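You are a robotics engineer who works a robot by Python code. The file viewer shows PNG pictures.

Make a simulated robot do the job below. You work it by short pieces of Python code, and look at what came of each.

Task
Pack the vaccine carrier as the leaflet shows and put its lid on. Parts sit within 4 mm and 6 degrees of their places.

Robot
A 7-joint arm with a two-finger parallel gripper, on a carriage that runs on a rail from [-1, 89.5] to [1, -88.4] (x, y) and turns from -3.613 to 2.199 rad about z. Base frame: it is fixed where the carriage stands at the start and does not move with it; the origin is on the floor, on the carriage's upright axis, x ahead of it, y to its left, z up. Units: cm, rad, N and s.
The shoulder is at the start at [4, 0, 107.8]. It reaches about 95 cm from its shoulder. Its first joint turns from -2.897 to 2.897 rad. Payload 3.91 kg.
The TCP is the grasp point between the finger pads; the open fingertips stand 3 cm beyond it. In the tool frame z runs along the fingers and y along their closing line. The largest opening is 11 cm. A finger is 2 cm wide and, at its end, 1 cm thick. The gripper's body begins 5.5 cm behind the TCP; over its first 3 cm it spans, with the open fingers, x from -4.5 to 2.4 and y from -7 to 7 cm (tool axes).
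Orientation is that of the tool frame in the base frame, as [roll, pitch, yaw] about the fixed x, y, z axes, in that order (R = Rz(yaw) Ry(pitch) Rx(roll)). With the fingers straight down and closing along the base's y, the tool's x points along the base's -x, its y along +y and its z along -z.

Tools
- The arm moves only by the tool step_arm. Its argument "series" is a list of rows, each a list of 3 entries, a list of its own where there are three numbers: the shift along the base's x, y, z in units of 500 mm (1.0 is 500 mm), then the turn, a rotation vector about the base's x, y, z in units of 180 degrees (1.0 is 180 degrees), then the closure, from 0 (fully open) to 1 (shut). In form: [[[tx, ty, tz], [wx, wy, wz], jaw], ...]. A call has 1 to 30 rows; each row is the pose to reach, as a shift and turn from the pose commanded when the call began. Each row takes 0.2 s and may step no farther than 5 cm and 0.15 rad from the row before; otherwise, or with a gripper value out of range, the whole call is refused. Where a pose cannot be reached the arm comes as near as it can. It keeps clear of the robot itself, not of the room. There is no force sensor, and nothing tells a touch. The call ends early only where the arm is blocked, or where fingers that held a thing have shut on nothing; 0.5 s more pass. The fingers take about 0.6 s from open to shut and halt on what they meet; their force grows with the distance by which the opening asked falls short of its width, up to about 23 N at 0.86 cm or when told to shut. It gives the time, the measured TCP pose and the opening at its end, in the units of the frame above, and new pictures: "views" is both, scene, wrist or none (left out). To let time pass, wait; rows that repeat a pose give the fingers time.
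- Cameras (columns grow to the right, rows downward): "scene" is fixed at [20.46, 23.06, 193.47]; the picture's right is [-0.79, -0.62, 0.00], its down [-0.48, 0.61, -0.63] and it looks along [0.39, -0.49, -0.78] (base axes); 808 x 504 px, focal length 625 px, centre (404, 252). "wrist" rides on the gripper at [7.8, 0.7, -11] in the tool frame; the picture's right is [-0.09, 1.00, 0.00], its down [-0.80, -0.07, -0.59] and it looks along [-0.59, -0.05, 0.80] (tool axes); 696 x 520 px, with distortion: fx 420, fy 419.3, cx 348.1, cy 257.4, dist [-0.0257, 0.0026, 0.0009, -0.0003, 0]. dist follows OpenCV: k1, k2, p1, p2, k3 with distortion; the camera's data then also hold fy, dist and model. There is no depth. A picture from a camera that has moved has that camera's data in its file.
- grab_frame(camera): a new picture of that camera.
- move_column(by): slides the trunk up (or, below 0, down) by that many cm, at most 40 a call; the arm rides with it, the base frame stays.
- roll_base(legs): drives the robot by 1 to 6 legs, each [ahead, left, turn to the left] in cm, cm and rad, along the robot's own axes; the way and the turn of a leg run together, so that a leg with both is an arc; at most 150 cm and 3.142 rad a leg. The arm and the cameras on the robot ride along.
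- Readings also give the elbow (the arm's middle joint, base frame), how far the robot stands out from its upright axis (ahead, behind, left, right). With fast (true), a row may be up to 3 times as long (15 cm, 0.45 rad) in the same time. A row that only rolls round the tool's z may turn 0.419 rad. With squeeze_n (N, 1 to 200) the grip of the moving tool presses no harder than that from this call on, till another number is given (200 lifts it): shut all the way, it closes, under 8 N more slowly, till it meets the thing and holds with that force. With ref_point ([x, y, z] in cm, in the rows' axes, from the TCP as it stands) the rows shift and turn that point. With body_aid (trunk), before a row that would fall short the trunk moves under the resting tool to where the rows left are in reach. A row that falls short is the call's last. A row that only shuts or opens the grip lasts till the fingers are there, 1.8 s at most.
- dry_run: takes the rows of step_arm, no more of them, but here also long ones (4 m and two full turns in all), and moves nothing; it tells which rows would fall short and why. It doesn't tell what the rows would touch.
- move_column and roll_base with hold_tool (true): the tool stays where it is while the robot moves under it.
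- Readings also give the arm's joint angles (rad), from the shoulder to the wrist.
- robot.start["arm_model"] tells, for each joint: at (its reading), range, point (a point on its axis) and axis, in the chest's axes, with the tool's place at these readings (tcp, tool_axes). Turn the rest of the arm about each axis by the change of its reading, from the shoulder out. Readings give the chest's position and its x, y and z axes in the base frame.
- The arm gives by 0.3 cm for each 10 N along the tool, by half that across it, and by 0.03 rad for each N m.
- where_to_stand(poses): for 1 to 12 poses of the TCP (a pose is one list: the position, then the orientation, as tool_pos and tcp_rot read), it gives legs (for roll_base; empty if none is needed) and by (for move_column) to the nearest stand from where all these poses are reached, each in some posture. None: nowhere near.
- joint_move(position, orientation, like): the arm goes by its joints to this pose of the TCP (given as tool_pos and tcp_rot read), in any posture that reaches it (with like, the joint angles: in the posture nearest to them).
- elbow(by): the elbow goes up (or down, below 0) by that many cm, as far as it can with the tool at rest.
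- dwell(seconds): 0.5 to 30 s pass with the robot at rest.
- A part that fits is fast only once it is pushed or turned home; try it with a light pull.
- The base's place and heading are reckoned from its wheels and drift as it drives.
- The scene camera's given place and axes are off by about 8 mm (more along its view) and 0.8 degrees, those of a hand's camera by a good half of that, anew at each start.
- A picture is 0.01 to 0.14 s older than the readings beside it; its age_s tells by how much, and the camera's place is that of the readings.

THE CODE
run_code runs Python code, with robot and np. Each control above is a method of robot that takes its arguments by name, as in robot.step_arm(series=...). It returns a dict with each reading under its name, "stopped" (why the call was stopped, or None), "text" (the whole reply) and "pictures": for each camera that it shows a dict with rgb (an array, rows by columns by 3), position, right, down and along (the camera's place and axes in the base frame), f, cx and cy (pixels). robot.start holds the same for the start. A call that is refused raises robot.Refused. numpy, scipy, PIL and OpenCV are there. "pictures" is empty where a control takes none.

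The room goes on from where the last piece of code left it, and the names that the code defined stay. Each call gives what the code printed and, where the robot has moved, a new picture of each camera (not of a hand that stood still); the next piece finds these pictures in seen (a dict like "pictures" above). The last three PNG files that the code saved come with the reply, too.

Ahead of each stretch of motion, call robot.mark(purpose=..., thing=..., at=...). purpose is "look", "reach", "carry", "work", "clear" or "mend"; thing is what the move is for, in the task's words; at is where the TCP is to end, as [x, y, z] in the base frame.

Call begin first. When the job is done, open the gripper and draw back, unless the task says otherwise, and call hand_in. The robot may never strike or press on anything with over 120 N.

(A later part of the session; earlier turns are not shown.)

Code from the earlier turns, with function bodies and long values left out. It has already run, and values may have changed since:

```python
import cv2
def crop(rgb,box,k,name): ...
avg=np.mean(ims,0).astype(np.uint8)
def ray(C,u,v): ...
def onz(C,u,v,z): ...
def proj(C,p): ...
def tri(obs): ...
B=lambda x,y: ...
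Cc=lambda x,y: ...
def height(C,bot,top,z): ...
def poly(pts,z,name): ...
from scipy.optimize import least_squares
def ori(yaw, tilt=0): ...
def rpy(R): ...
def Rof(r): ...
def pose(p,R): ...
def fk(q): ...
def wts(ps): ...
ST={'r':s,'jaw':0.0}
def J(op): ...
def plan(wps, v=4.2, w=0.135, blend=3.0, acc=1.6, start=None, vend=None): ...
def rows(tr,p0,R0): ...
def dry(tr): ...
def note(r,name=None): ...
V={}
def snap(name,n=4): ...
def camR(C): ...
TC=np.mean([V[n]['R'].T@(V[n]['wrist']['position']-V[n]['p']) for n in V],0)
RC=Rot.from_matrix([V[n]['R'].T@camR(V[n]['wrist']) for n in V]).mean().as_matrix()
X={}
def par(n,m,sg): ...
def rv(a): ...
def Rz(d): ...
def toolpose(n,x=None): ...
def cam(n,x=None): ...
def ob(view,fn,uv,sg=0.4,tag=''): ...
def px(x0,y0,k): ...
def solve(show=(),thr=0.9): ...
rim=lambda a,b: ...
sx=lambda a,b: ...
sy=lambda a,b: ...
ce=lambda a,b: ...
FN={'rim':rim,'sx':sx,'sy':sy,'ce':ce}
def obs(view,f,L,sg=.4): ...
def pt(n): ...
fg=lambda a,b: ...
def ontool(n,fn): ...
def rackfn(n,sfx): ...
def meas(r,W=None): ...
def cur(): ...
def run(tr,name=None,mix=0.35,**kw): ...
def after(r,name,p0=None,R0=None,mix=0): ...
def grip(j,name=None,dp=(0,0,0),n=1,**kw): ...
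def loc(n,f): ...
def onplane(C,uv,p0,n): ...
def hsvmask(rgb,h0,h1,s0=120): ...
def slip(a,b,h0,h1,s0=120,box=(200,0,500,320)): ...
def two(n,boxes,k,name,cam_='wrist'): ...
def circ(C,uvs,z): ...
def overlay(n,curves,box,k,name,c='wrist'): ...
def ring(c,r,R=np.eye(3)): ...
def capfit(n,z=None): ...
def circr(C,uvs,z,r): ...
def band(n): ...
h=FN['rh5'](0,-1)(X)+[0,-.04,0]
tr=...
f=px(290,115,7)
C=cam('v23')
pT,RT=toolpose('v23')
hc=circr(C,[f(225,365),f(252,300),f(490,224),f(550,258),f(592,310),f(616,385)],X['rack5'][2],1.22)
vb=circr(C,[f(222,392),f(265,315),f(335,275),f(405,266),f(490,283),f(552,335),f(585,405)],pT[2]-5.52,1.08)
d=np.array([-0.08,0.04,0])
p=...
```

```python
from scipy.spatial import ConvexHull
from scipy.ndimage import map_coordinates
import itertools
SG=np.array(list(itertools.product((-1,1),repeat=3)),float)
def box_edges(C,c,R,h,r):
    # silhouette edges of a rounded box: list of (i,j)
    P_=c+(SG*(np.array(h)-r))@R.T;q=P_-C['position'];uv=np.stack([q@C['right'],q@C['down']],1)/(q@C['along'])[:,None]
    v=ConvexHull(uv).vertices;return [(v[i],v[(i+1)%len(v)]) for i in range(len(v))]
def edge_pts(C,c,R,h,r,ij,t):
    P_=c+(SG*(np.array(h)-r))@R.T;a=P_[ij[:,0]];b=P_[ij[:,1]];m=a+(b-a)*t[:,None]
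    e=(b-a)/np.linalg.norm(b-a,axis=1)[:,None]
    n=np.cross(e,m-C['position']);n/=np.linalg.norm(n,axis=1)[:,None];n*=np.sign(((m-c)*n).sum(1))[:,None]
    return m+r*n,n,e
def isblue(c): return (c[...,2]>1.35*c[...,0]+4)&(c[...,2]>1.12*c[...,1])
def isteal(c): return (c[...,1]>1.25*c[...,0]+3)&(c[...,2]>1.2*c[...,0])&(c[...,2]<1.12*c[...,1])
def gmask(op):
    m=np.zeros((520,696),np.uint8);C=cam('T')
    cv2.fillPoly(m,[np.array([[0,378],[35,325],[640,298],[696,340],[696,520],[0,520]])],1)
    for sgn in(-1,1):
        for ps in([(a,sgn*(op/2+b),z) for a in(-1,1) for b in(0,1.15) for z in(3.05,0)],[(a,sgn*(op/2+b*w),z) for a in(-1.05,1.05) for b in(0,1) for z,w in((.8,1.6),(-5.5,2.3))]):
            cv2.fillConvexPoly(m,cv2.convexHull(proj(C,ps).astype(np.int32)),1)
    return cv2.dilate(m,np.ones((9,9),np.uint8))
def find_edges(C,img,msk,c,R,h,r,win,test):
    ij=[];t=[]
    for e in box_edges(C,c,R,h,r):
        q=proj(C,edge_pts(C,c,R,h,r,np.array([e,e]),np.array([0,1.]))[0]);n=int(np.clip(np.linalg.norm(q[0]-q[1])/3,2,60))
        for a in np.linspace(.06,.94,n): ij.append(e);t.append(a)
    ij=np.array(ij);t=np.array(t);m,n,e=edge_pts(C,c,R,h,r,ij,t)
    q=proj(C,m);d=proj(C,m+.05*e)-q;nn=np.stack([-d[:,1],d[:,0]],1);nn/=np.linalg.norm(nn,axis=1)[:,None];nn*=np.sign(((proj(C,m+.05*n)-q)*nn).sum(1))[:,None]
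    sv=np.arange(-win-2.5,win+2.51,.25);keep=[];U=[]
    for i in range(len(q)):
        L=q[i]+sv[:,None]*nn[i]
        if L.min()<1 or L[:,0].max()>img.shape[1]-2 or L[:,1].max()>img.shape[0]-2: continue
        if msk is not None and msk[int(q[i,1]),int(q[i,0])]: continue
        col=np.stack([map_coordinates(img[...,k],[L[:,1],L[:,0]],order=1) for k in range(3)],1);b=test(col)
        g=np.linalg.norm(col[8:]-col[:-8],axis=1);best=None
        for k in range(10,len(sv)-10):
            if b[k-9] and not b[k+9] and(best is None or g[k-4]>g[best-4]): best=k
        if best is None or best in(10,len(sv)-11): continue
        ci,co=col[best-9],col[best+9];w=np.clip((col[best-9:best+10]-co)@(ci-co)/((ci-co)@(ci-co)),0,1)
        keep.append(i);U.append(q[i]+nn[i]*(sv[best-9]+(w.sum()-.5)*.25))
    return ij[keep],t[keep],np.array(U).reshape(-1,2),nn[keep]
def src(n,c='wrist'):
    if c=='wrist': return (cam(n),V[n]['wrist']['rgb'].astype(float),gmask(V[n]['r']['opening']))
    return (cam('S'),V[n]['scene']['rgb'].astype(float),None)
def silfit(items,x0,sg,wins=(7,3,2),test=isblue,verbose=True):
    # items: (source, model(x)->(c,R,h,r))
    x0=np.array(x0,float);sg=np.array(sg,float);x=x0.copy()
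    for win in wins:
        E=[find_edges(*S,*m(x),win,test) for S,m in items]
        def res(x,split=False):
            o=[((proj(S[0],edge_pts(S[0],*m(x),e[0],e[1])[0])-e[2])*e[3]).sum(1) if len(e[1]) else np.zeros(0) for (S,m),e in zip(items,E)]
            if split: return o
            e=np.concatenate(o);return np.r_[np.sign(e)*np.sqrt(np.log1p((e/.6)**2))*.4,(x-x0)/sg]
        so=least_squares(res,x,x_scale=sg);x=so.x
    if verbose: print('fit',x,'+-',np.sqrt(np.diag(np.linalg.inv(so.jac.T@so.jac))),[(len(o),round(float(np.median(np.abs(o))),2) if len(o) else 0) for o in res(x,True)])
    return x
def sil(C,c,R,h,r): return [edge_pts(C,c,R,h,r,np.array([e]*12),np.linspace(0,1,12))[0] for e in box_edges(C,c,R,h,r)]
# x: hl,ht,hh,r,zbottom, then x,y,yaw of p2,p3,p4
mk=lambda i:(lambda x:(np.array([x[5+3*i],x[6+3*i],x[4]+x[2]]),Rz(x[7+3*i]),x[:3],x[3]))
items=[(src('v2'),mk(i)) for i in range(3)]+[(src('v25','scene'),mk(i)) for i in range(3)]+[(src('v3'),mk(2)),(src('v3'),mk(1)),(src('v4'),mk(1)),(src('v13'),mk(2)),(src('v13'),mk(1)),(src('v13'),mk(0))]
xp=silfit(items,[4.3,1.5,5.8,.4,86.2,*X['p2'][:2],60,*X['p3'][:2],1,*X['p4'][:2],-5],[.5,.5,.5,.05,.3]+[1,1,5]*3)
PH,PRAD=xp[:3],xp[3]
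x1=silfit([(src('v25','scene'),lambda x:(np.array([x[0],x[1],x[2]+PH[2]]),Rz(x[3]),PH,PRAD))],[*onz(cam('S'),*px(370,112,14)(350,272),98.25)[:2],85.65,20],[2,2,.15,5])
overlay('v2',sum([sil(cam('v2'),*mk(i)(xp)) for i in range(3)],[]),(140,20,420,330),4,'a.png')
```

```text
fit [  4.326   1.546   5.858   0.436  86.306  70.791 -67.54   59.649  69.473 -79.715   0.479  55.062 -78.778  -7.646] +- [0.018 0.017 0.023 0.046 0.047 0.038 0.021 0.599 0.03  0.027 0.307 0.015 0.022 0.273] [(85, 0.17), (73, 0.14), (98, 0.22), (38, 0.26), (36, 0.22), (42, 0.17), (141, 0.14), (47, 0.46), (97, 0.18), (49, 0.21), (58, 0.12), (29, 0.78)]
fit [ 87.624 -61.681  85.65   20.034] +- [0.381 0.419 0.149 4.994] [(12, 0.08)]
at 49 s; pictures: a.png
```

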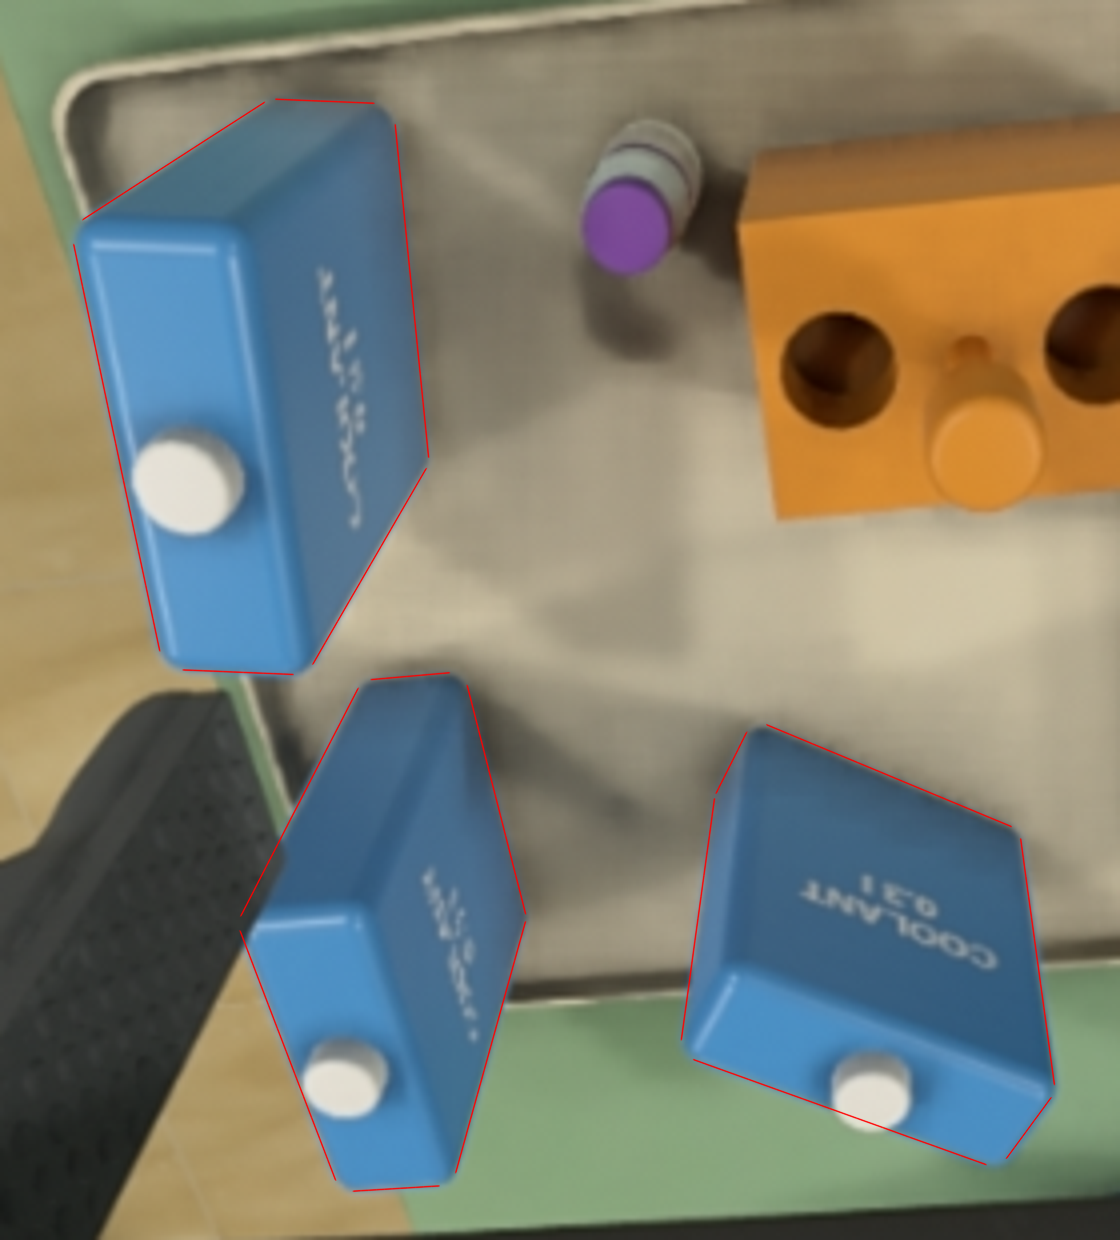

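```python
g0=onz(cam('S'),*px(370,112,14)(350,272),98.25);print(g0)
m1=lambda x:(np.array([x[0],x[1],x[2]+PH[2]]),Rz(x[3]),PH,PRAD)
x1=silfit([(src('v25','scene'),m1)],[*g0[:2],85.72,20],[.5,.5,.1,5],wins=(2,2))
overlay('v25',sil(cam('S'),*m1(x1)),(370,112,420,192),12,'a.png','scene')
```

```text
[ 88.833 -60.852  98.25 ]
fit [ 88.808 -60.786  85.717  20.327] +- [0.488 0.402 0.099 4.776] [(1, 0.24)]
at 49 s; pictures: a.png
```

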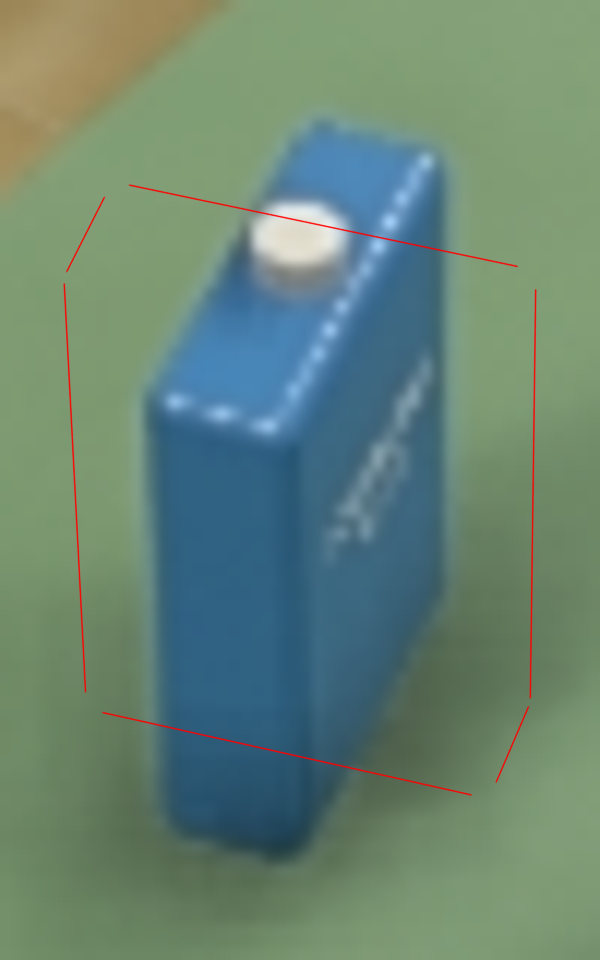

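```python
x1=silfit([(src('v25','scene'),m1)],[*g0[:2],85.72,107],[.5,.5,.1,5],wins=(3,2,2))
p,R=cur()
robot.mark(purpose='clear',thing='vial',at=[p[0],p[1],105.4])
grip(J(3.1),'v26',mix=.9);print(band('v26'))
p,R=cur();r=robot.move_column(by=6.5);after(r,'v27',p+[0,0,6.5],R,.5);print(r['trunk travel left (down, up)'])
a=xp[5:8]
tr=plan([((60,-25,106.5),ori(82),J(4)),((a[0]-.5,a[1]+2,105.5),ori(a[2]),J(5.5)),((a[0],a[1],103.0),None,None)],blend=1.5)
print(len(tr),dry(tr+[(np.array([a[0],a[1],98.9]),ori(a[2]),.5),(np.array([a[0]-1,a[1]+2,107]),ori(a[2]),.5)]))
crop(V['v27']['wrist']['rgb'],(130,0,570,320),3,'a.png')
```

```text
fit [ 88.807 -60.751  85.716 107.626] +- [0.123 0.166 0.098 1.194] [(41, 0.06)]
v26 stopped None t 49.2 pos [ 58.303 -15.955  98.921] open 3.12 q [-0.443, 0.716, 0.079, 1.375, -0.061, 1.051, -0.958] chest [0.56, -44.65, 107.74] elbow [29.27, -32.54, 133.9]
   off aim [-0.038  0.059  0.036] [-0.003 -0.134 -0.101]
[ -1 212]
v27 stopped None t 50.6 pos [ 58.329 -16.044 105.336] open 3.12 q [-0.447, 0.717, 0.072, 1.375, -0.058, 1.049, -0.962] chest [0.54, -44.76, 114.23] elbow [29.5, -32.29, 140.76]
   off aim [-0.008 -0.036 -0.052] [-0.09  -0.078 -0.078]
[-58.8, 0.2]
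16 every row is in reach
at 51 s; pictures: scene, wrist, a.png
```

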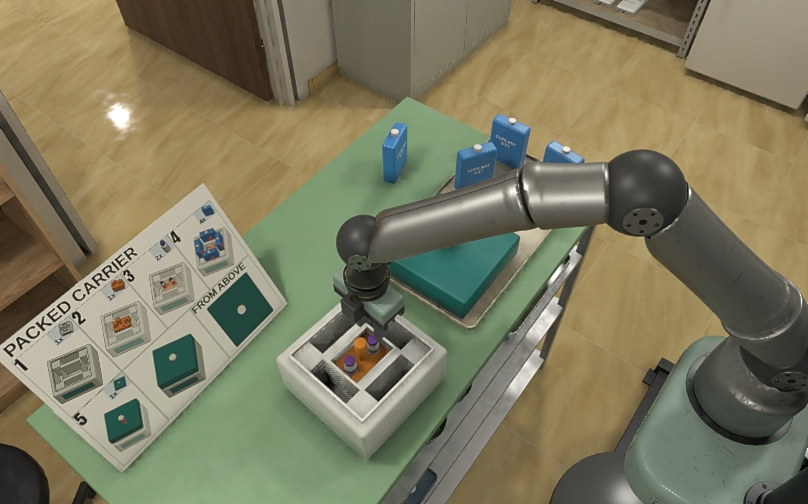

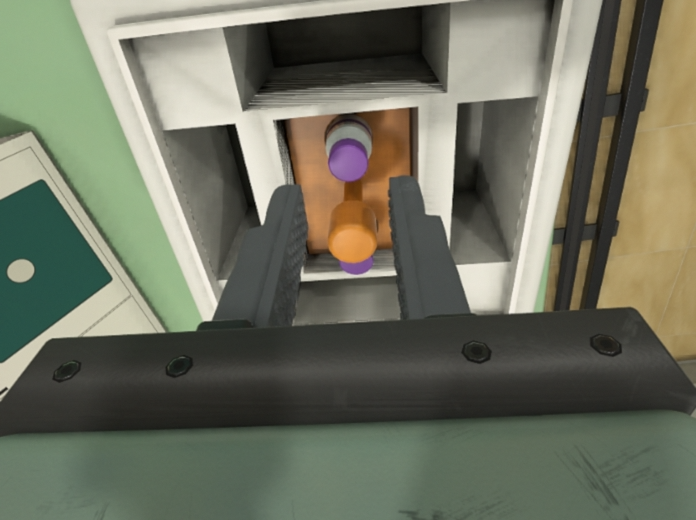

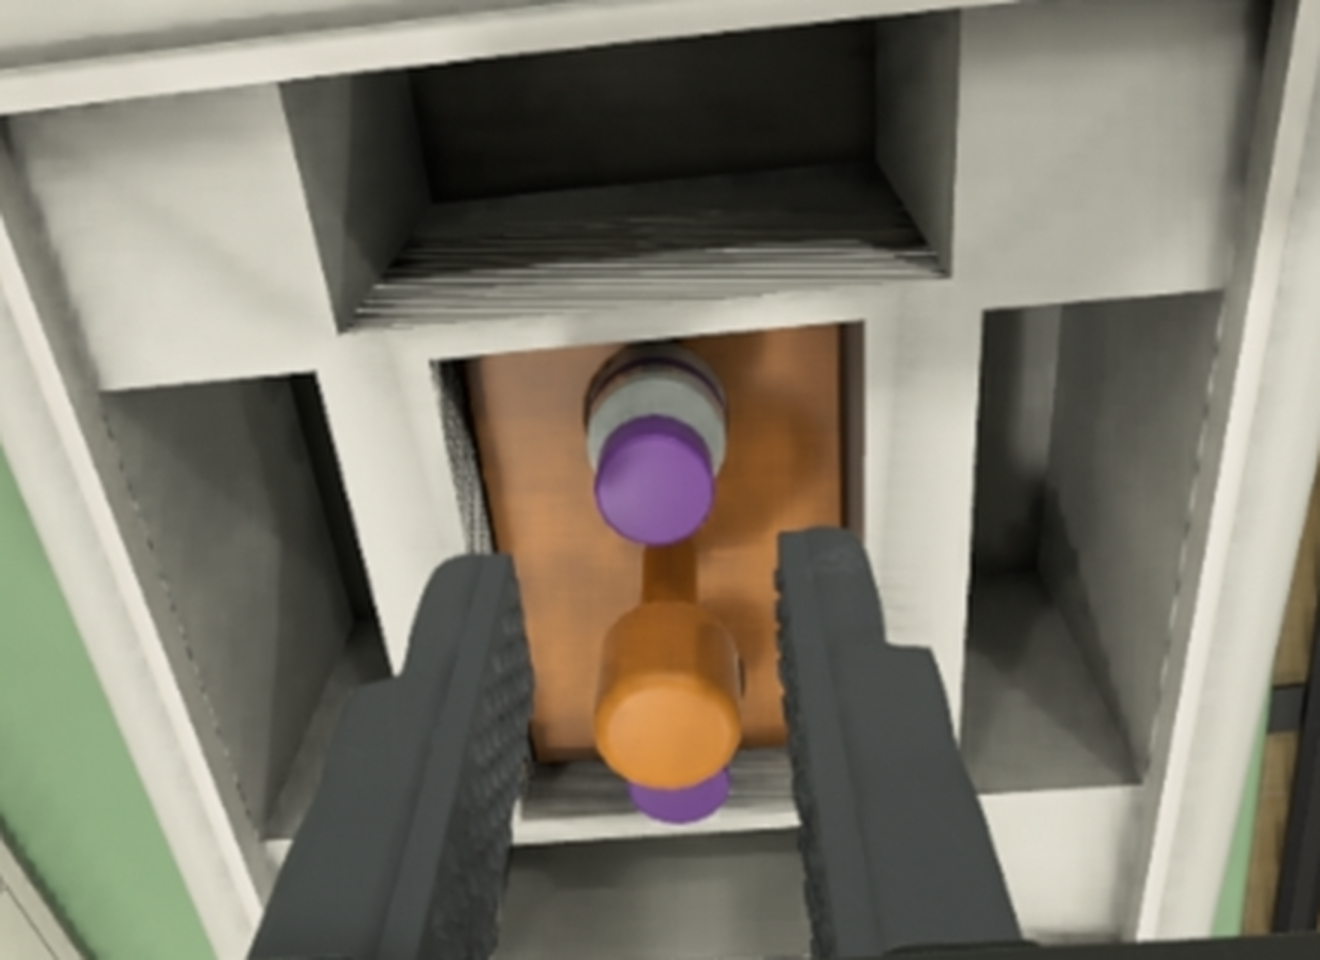

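```python
f=px(130,0,3)
obs('v27',f,[('sy',1,-1,338,333),('sy',-1,-1,951,277),('sx',1,-1,314,370),('sx',-1,-1,983,311),('ce',1,-1,429,360),('ce',-1,-1,864,319)])
solve(['car'],thr=1.6);c=X['car'];Q=Rz(c[3])
print('outer wall',[Q.T@(onz(cam('v27'),*f(*u),c[2])-c[:3]) for u in[(1222,291),(1141,783),(102,391),(262,840)]])
robot.mark(purpose='reach',thing='coolant pack',at=[a[0],a[1],98.9])
run(tr,'v28',mix=.7)
xa=silfit([(src('v28'),m1),(src('v2'),m1)],[a[0],a[1],86.27,a[2]],[.5,.5,.06,3],wins=(6,3,2))
xa=silfit([(src('v28'),m1)],xa,[.5,.5,.06,3],wins=(3,2))
overlay('v28',sil(cam('v28'),*m1(xa)),(200,0,500,330),3,'a.png')
```

```text
cost 112.32286517537675 n 167
car [ 58.584 -13.317  97.372  -4.255] +- [0.027 0.025 0.109 0.074]
  res v11 sy11 [-0.467  2.162]
outer wall [array([-8.458, -4.496,  0.   ]), array([-8.433,  4.502,  0.   ]), array([ 8.403, -4.523,  0.   ]), array([8.444, 4.505, 0.   ])]
v28 stopped None t 54.2 pos [ 70.61  -67.523 103.079] open 5.38 q [0.307, 1.025, -0.059, 0.853, 0.052, 1.264, -1.4] chest [0.53, -44.76, 114.26] elbow [37.29, -55.37, 130.76]
   off aim [-0.182  0.017  0.079] [-0.082  0.043  0.336]
fit [ 70.841 -67.573  86.229  59.886] +- [0.02  0.019 0.035 0.222] [(109, 0.19), (85, 0.18)]
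fit [ 70.811 -67.612  86.268  59.786] +- [0.021 0.021 0.043 0.226] [(109, 0.17)]
at 54 s; pictures: scene, wrist, a.png
```

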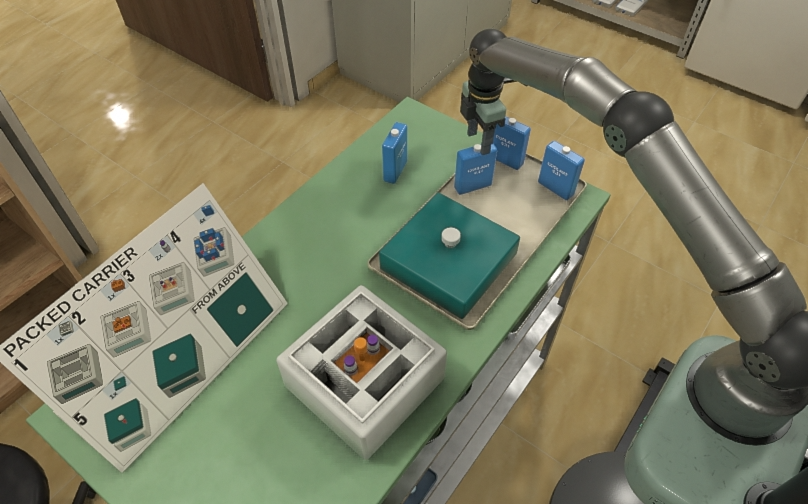

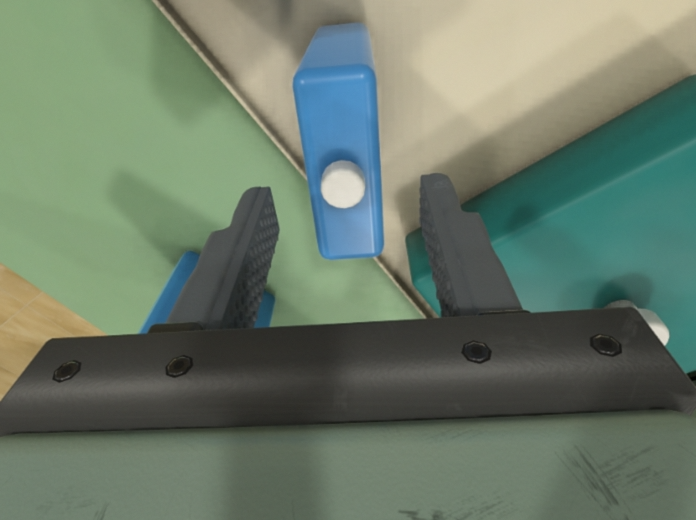

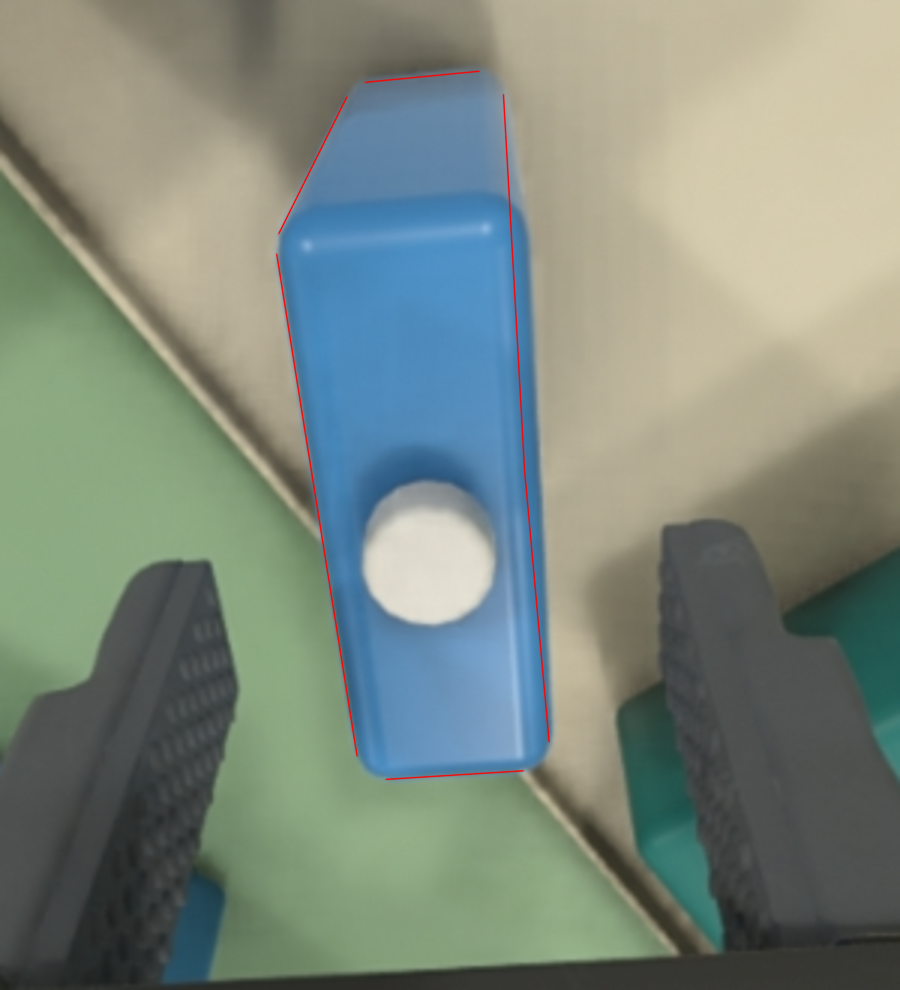

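```python
def box_edges(C,c,R,h,r):
    P_=c+(SG*(np.array(h)-r))@R.T-C['position'];al=[];t=np.linspace(0,2*np.pi,90,endpoint=False)[:,None]
    for q in P_:
        L=np.linalg.norm(q);d=q/L;u=np.cross(d,C['down']);u/=np.linalg.norm(u);w=np.cross(d,u);k=r/L
        al.append(q+r*(np.sqrt(1-k*k)*(np.cos(t)*u+np.sin(t)*w)-k*d))
    q=np.vstack(al);uv=np.stack([q@C['right'],q@C['down']],1)/(q@C['along'])[:,None]
    v=ConvexHull(uv).vertices//90;return [(v[i-1],v[i]) for i in range(len(v)) if v[i-1]!=v[i]]
def edge_pts(C,c,R,h,r,ij,t):
    P_=c+(SG*(np.array(h)-r))@R.T;a=P_[ij[:,0]];b=P_[ij[:,1]];m=a+(b-a)*t[:,None]
    e=(b-a)/np.linalg.norm(b-a,axis=1)[:,None];d=m-C['position'];d=d-e*(d*e).sum(1)[:,None];L=np.linalg.norm(d,axis=1)[:,None];d=d/L;k=r/L
    n=np.cross(e,d)*np.sqrt(1-k*k)-k*d
    return m+r*n,n,e
items=[(src('v2'),mk(i)) for i in range(3)]+[(src('v3'),mk(2)),(src('v4'),mk(1)),(src('v13'),mk(2)),(src('v13'),mk(1))]+[(src('v28'),lambda x:(np.array([x[14],x[15],x[4]+x[2]]),Rz(x[16]),x[:3],x[3]))]
xp=silfit(items,[*xp[:14],xa[0],xa[1],xa[3]],[.5,.5,.5,.05,.1]+[1,1,5]*4,wins=(5,2,2))
PH,PRAD=xp[:3],xp[3];xa=np.array([xp[14],xp[15],xp[4],xp[16]])
overlay('v28',sil(cam('v28'),*m1(xa)),(200,0,500,330),3,'a.png')
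```

```text
fit [  4.331   1.573   5.858   0.484  86.316  70.822 -67.515  59.296  69.468 -79.709   0.476  55.072 -78.781  -7.751  70.777 -67.61   59.823] +- [0.017 0.008 0.021 0.036 0.046 0.047 0.025 0.836 0.031 0.028 0.313 0.015 0.022 0.264 0.015 0.02  0.172] [(85, 0.16), (73, 0.15), (98, 0.14), (140, 0.13), (96, 0.14), (48, 0.21), (58, 0.16), (152, 0.12)]
at 54 s; pictures: a.png
```

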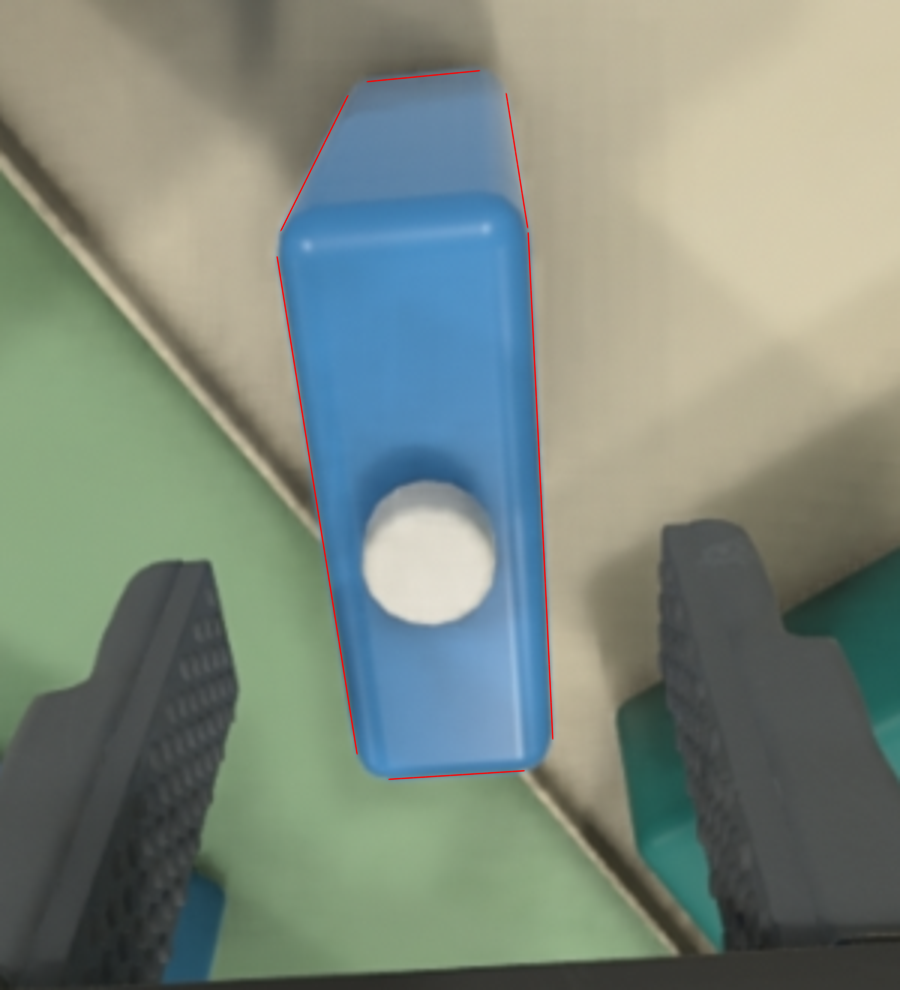

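```python
SL=6.72
def slot(a,b): return X['car'][:3]+Rz(X['car'][3])@np.array([a*SL,b*SL,0])
robot.mark(purpose='reach',thing='coolant pack',at=[xa[0],xa[1],98.9])
run(plan([((xa[0]+.04,xa[1],98.9),ori(xa[3]),J(4.6))],v=2,acc=1,vend=.7),'v29',mix=.8)
xb=silfit([(src('v29'),m1)],xa,[.5,.5,.06,3],wins=(6,3,2));pT,RT=toolpose('v29');off=RT.T@(m1(xb)[0]-pT);print(off)
assert abs(off[1])<.25 and abs(off[0])<.4
r=grip(1.0,'v30',squeeze_n=200,mix=.8);assert 2.7<r['opening']<3.3
h=slot(-1,0);p,R=cur();print(h)
robot.mark(purpose='carry',thing='coolant pack',at=[h[0],h[1],101.45])
tr=plan([((p[0]-.4,p[1],107.5),None,None),((66,-55,112.3),ori(66),None),((h[0],h[1],112.3),ori(c[3]+90),None),((h[0],h[1],111.2),None,None)],blend=1.6,vend=.8)
print(len(tr),dry(tr));run(tr,'v31',mix=.8)
crop(V['v31']['wrist']['rgb'],(60,0,480,280),3,'a.png')
crop(V['v31']['scene']['rgb'],(300,290,450,440),7,'b.png')
```

```text
v29 stopped None t 55.5 pos [ 70.842 -67.624  98.878] open 4.55 q [0.309, 1.079, -0.054, 0.867, 0.051, 1.199, -1.4] chest [0.55, -44.77, 114.26] elbow [37.89, -55.75, 128.85]
   off aim [ 0.026 -0.014 -0.022] [-0.056  0.082  0.187]
fit [ 70.766 -67.603  86.306  59.77 ] +- [0.012 0.017 0.032 0.133] [(154, 0.09)]
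[0.01  0.072 6.715]
v30 stopped None t 56.0 pos [ 70.839 -67.604  98.841] open 3.17 q [0.309, 1.077, -0.054, 0.871, 0.051, 1.197, -1.4] chest [0.53, -44.77, 114.26] elbow [38.1, -55.63, 129.22]
   off aim [ 0.017  0.008 -0.054] [-0.075  0.051  0.147]
[ 51.883 -12.819  97.372]
20 every row is in reach
v31 stopped None t 60.5 pos [ 51.851 -12.796 111.242] open 3.17 q [-0.485, 0.56, 0.159, 1.48, -0.089, 1.112, -0.833] chest [0.54, -44.61, 114.28] elbow [24.83, -33.45, 144.29]
   off aim [-0.032  0.022  0.042] [-0.01   0.288 -0.246]
at 60 s; pictures: scene, wrist, a.png, b.png
```

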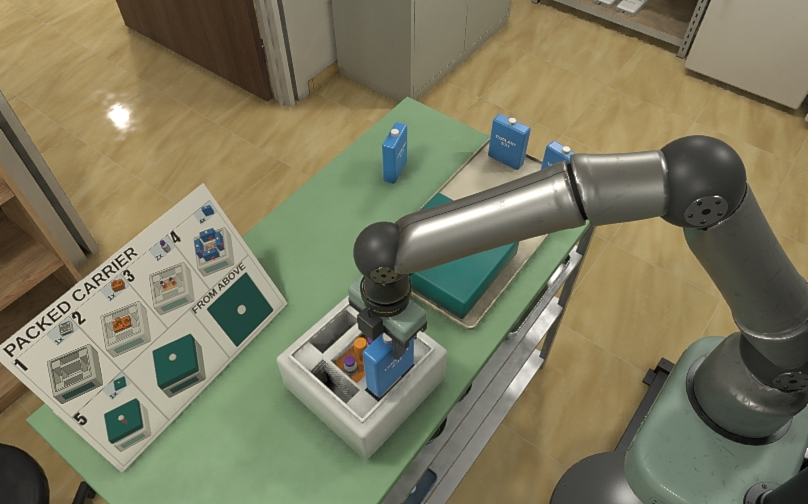

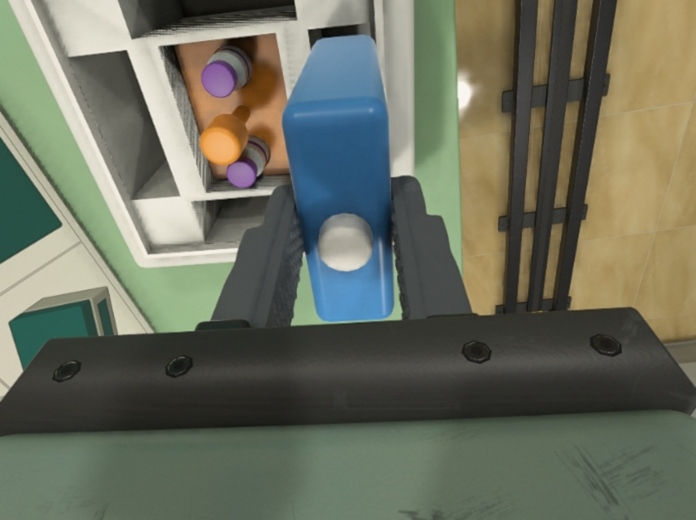

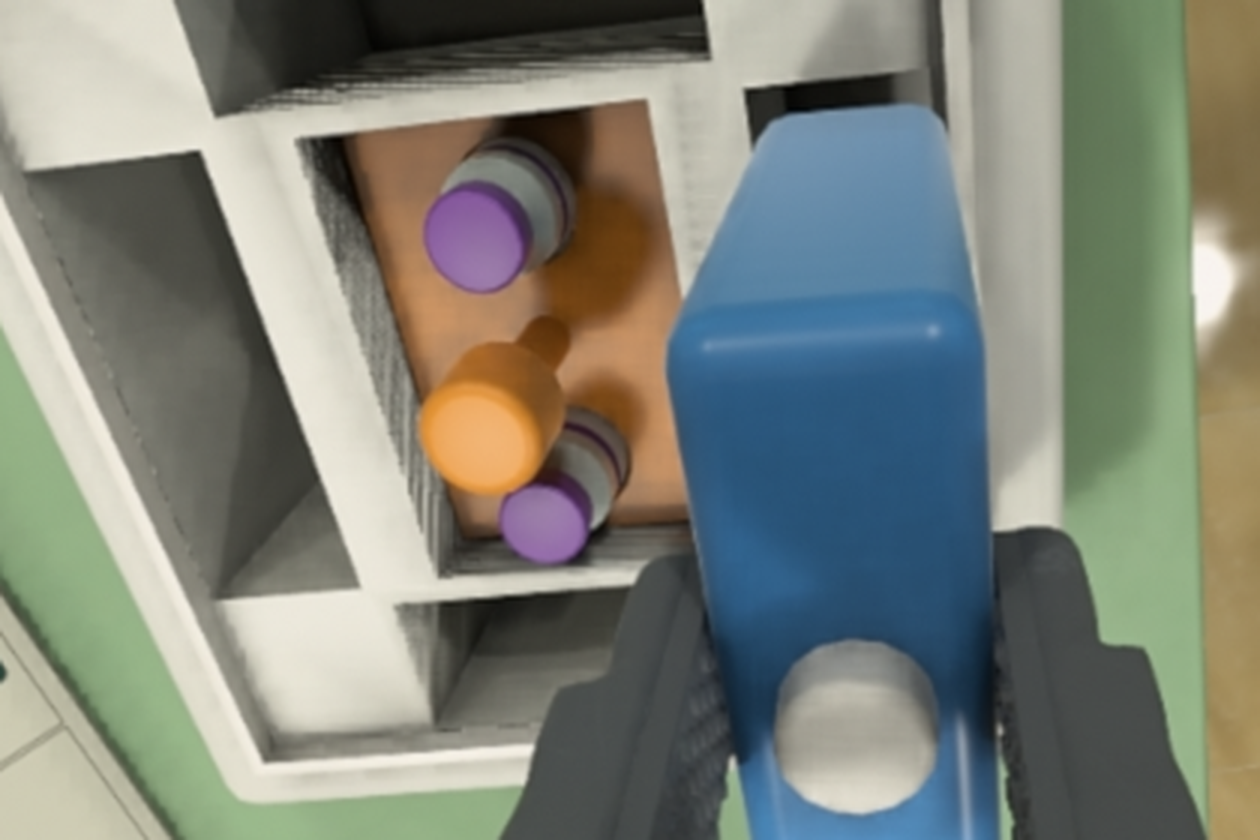

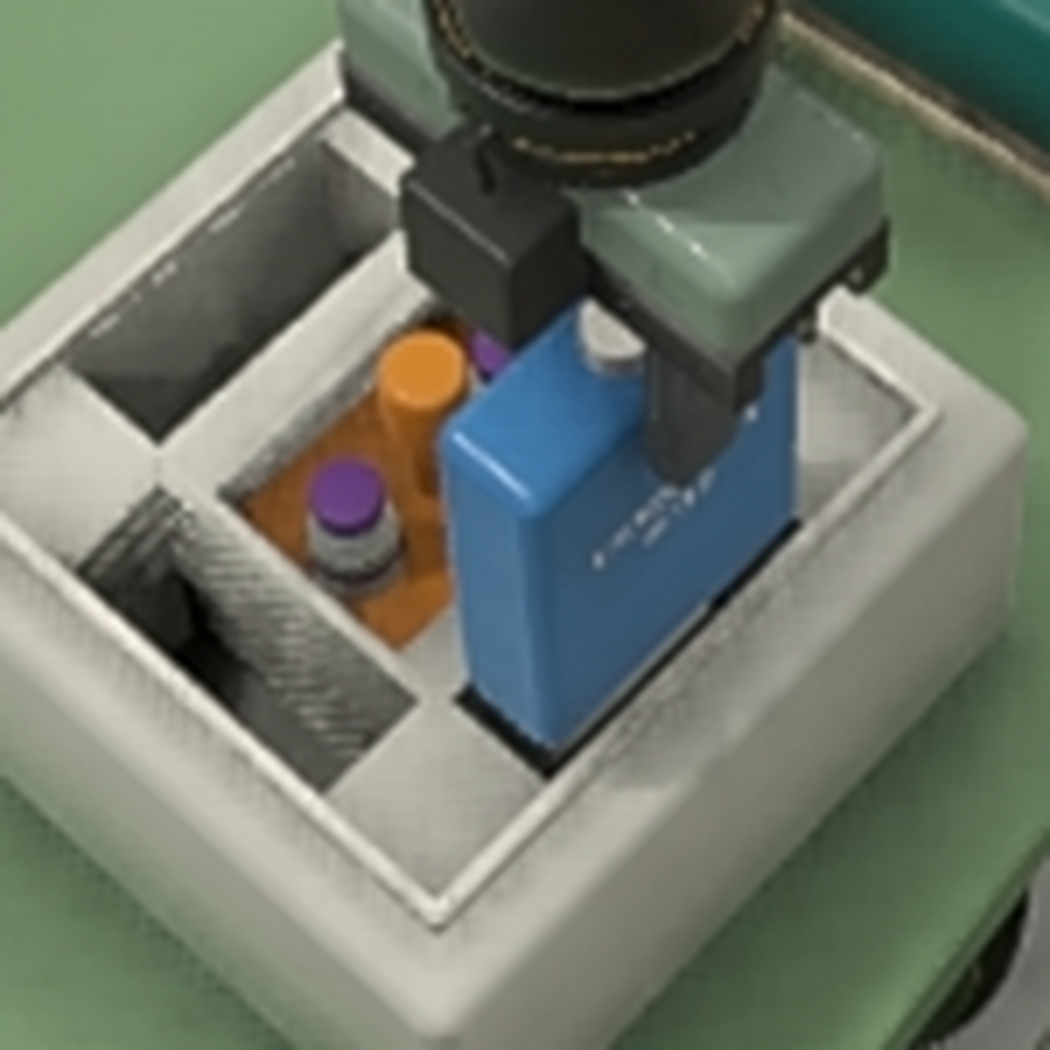

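```python
f=px(60,0,3)
obs('v31',f,[('sy',1,-1,216,118),('sy',-1,-1,711,57),('sx',1,-1,201,149),('sx',-1,-1,743,89),('ce',1,-1,296,139),('ce',-1,-1,646,98),('sx',1,1,360,588),('ce',1,1,440,578),('rim',1,1,263,763)])
solve(['car','e_v31'],thr=1.6)
m6=lambda x:(x[:3],rv([x[4],x[5],0])@Rz(x[3]),PH,PRAD)
def packoff(n,ab,c0,yaw,use=('wrist','scene'),sz=.06,st=.01):
    x=silfit([(src(n,u),m6) for u in use],[*c0,yaw,0,0],[.5,.5,sz,2,st,st],wins=(5,2,2))
    cc,R,_,_=m6(x);foot=cc-R[:,2]*PH[2];d=slot(*ab)-foot
    print(use,'foot',foot,'to slot',d,'yaw err',(X['car'][3]-x[3]+45)%90-45,'tilt',np.degrees(x[4:]));return x,d
pT,RT=toolpose('v31');c0=pT+RT@[0,0,6.72]
for u in(('wrist',),('scene',),('wrist','scene')): x6,d=packoff('v31',(-1,0),c0,85.7,u)
overlay('v31',sil(cam('v31'),*m6(x6)),(250,0,450,330),3,'a.png')
for uv,sv in(((474,240),None),((541,525),(346,488))):
    print([onz(cam('v31'),*f(*uv),z) for z in(98.4,98.6,98.8)])
```

```text
cost 125.53394149261207 n 176
car [ 58.587 -13.325  97.36   -4.254] +- [0.026 0.024 0.109 0.073]
e_v31 [-0.01   0.039  0.074 -0.    -0.     0.   ] +- [0.032 0.033 0.039 0.001 0.001 0.001]
  res v11 sy11 [-0.461  2.133]
fit [ 51.81  -12.721 104.564  85.323  -0.006   0.006] +- [0.019 0.019 0.05  0.201 0.004 0.003] [(98, 0.24)]
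('wrist',) foot [ 51.772 -12.757  98.707] to slot [ 0.113 -0.07  -1.347] yaw err 0.42239402600621645 tilt [-0.346  0.372]
fit [ 51.46  -12.303 104.592  85.691   0.      0.002] +- [0.086 0.123 0.06  1.156 0.01  0.009] [(36, 0.24)]
('scene',) foot [ 51.449 -12.302  98.735] to slot [ 0.437 -0.525 -1.374] yaw err 0.05478018473431234 tilt [0.009 0.108]
fit [ 51.808 -12.718 104.56   85.324  -0.006   0.007] +- [0.018 0.018 0.048 0.197 0.004 0.003] [(100, 0.27), (38, 0.36)]
('wrist', 'scene') foot [ 51.766 -12.752  98.703] to slot [ 0.12  -0.075 -1.342] yaw err 0.4216982402053162 tilt [-0.331  0.412]
[array([ 58.498, -16.007,  98.4  ]), array([ 58.429, -16.044,  98.6  ]), array([ 58.361, -16.081,  98.8  ])]
[array([ 59.084, -10.396,  98.4  ]), array([ 59.01, -10.48,  98.6 ]), array([ 58.937, -10.564,  98.8  ])]
at 60 s; pictures: a.png
```

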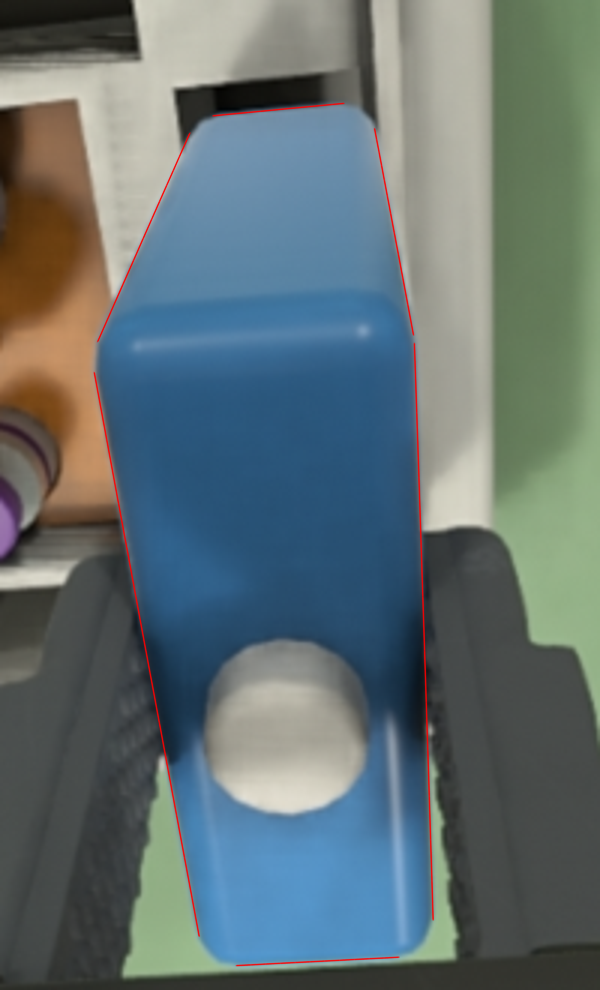

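```python
def corrected(n,x,ab,gain=.7):
    cc,Rp,_,_=m6(x);foot=cc-Rp[:,2]*PH[2];pT,RT=toolpose(n)
    ye=(X['car'][3]-x[3]+45)%90-45
    Rc=rv(gain*np.array([-x[4],-x[5],np.radians(ye)]))
    d=slot(*ab)-(pT+Rc@(foot-pT));dz=d[2];d[2]=0;p,R=cur();return p+d,Rc@R,dz
def bslip(a,b,y0=0):
    m=[isblue(cv2.blur(V[n]['wrist']['rgb'].astype(float),(3,3)))[y0:320,270:410] for n in(a,b)];return (m[0]^m[1]).sum()/m[0].sum()
def insert(n,x,ab,n1,n2,check=True):
    p,R,dz=corrected(n,x,ab)
    run(plan([(p+[0,0,-.2],R,None),(p+[0,0,dz-.5],None,None)],v=.45,acc=.4,blend=.05),n1,mix=.95)
    e=bslip(n,n1,60);ez=V[n1]['pc'][2]-(p[2]+dz-.5);print('slip',e,'ez',ez)
    if check and e<.02 and ez<.15:
        run(plan([(p+[0,0,dz-X['cd'][6]],None,None)],v=2,acc=1,vend=.4),n2,mix=.95);print(bslip(n,n2,120));return True
    return False
ok=insert('v31',x6,(-1,0),'v32','v33')
two(['v31','v32']+(['v33'] if ok else []),[(230,0,470,130)],3,'a.png')
```

```text
v32 stopped None t 61.9 pos [ 51.959 -12.898 109.475] open 3.17 q [-0.48, 0.574, 0.159, 1.51, -0.094, 1.059, -0.843] chest [0.54, -44.61, 114.28] elbow [25.43, -33.45, 144.06]
   off aim [0.026 0.042 0.109] [0.15  0.164 0.028]
slip 0.005071973722345667 ez 0.10924641897068454
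v33 stopped None t 63.9 pos [ 51.94  -12.974 101.319] open 3.17 q [-0.504, 0.677, 0.122, 1.58, -0.094, 0.887, -0.843] chest [0.53, -44.62, 114.32] elbow [27.62, -31.01, 141.71]
   off aim [ 0.007 -0.033  0.039] [0.016 0.19  0.045]
0.03521719427720593
at 64 s; pictures: scene, wrist, a.png
```

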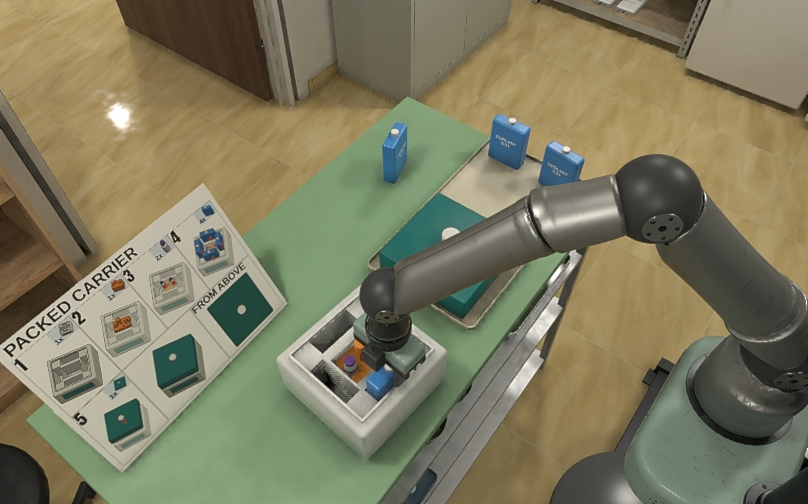

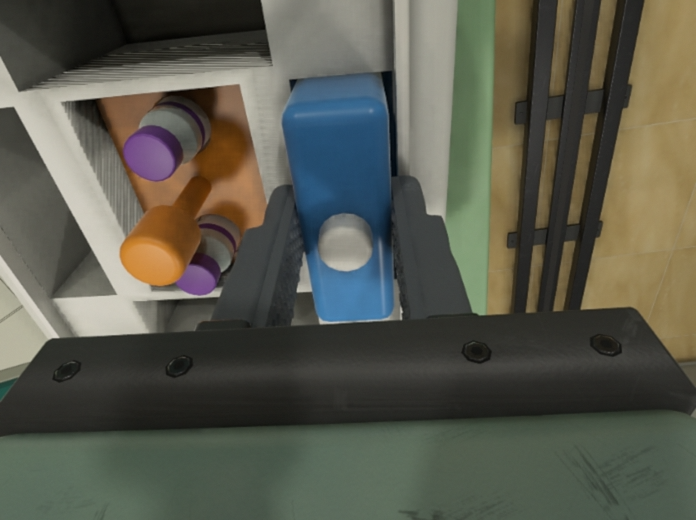

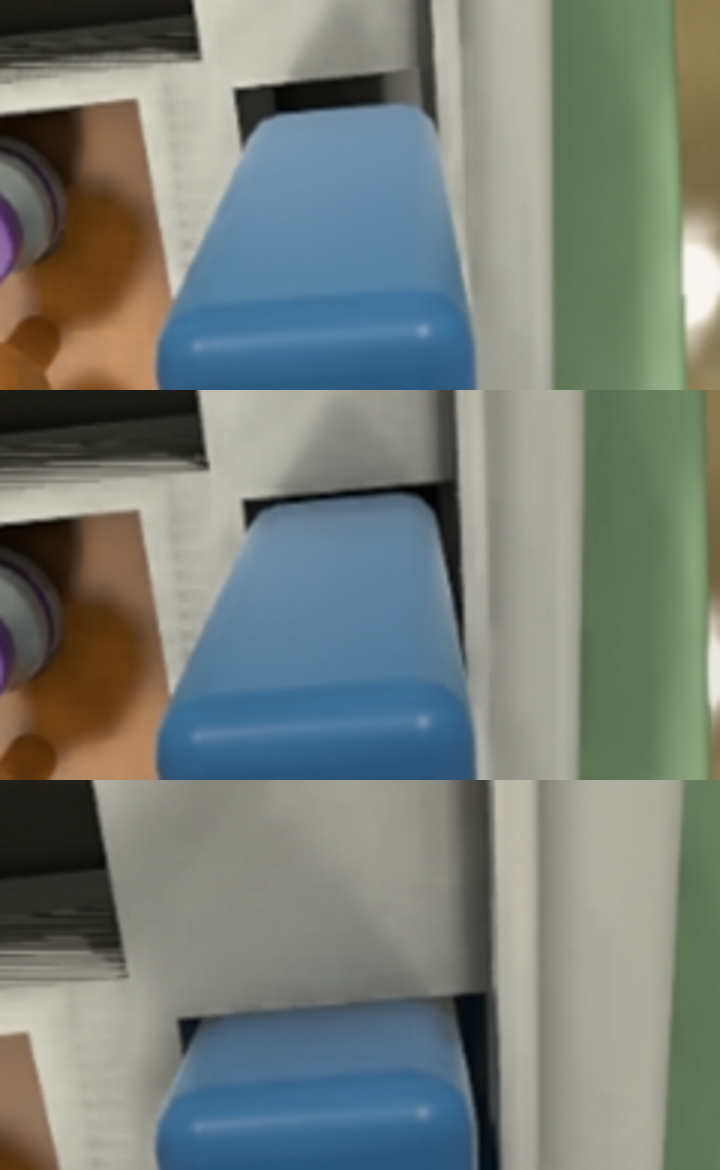

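```python
def grid(xs,ys,zs,n=(4,4,4)): return np.array(list(itertools.product(np.linspace(*xs,n[0]),np.linspace(*ys,n[1]),np.linspace(*zs,n[2]))))
def handpts(op):
    o={'body':np.vstack([grid((-2.6,2.4),(-7,7),(-5.5,-11.5),(6,15,5)),grid((-6.5,-2.6),(-2,2),(-7.5,-12),(4,4,4)),grid((-4,4),(-4,4),(-12,-25),(5,5,8))]),
       'cam':np.vstack([TC+grid((-1.6,1.6),(-1.6,1.6),(-3,.5))@RC.T,grid((3,8),(-.5,1.5),(-11,-14))])}
    o['fing']=np.vstack([grid((-1,1),(s_*op/2,s_*(op/2+1.05)),(3,.8),(4,3,4)) for s_ in(-1,1)]+[grid((-1,1),(s_*op/2,s_*(op/2+1.9)),(.8,-5.5),(3,3,7)) for s_ in(-1,1)])
    return o
OBS={'table':([75,-30,84],0,[32,58,1.65]),'carrier':([c[0],c[1],91.5],c[3],[10.7,10.7,5.86]),'knob':([c[0],c[1],98.5],c[3],[1.1,1.1,2.8]),'vials':([c[0],c[1],97],c[3],[1.1,3.7,1.7]),
 'lid':([62.5,-45.95,89.2],0,[10.7,10.7,3]),'lidknob':([62.5,-45.95,93.5],0,[2,2,1.8]),'p1':([x1[0],x1[1],91.95],x1[3],[4.33,1.57,6.3]),'p3':([xp[8],xp[9],92.5],xp[10],[4.33,1.57,6.3]),'p4':([xp[11],xp[12],92.5],xp[13],[4.33,1.57,6.3]),
 'near':([*slot(-1,0)[:2],95.05],c[3]+90,[4.33,1.57,6.3])}
for i in range(4): OBS['rim%d'%i]=(c[:3]+Rz(c[3]+90*i)@[8.74,0,.39],c[3]+90*i,[.21,8.95,.39])
def clear(tr,skip=(),thr=2.0,op=None,held=None):
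    best={}
    for i,(p,R,j) in enumerate(tr):
        H=handpts(11*(1-j) if op is None else op)
        if held is not None: H['held']=held
        for k,q in H.items():
            w=p+q@R.T
            for n,(cc,y,h) in OBS.items():
                if n in skip: continue
                d=np.abs((w-cc)@Rz(y))-h;d=(np.linalg.norm(np.maximum(d,0),axis=1)+np.minimum(d.max(1),0)).min()
                if d<thr and d<best.get((k,n),(9,))[0]: best[k,n]=(round(float(d),2),i)
    return best
TL=50;R1=ori(x1[3]-90,TL);g1=np.array([x1[0],x1[1],96.27])-1.7*R1[:,2];pre1=g1-5.5*R1[:,2];print(g1,pre1)
p,R=cur();j0=ST['jaw'];ST['jaw']=J(4.2)
tr1=plan([((p[0],p[1],107.5),None,None),((58,-24,108),ori(74,8),J(7)),(pre1-4*R1[:,2],R1,0.0),(pre1,None,None)],blend=1.8);ST['jaw']=j0
print(len(tr1),clear(tr1),clear([(g1,R1,0)]))
R2=ori(c[3]+90,TL);s2=slot(0,-1)*[1,1,0]+[0,0,99.4]-1.7*R2[:,2];print(s2,clear([(s2,R2,J(9.6))]))
print(dry(tr1[::2]+[(g1,R1,0),(g1+[-1.5,-.5,8],R1,0),(np.array([76,-50,110.5]),ori(40,TL),0),(s2+[0,0,10.5],R2,0),(s2,R2,0)]))
```

```text
[ 87.565 -61.145  97.363] [ 83.55  -62.421 100.898]
19 {('fing', 'carrier'): (1.76, 0), ('fing', 'knob'): (1.55, 0), ('fing', 'near'): (0.46, 0), ('fing', 'rim2'): (0.98, 0)} {('fing', 'p1'): (1.17, 0)}
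[ 57.992 -21.326 100.493] {('fing', 'carrier'): (0.44, 0), ('fing', 'near'): (0.75, 0), ('fing', 'rim3'): (1.16, 0)}
every row is in reach
at 64 s; pictures: scene, wrist
```

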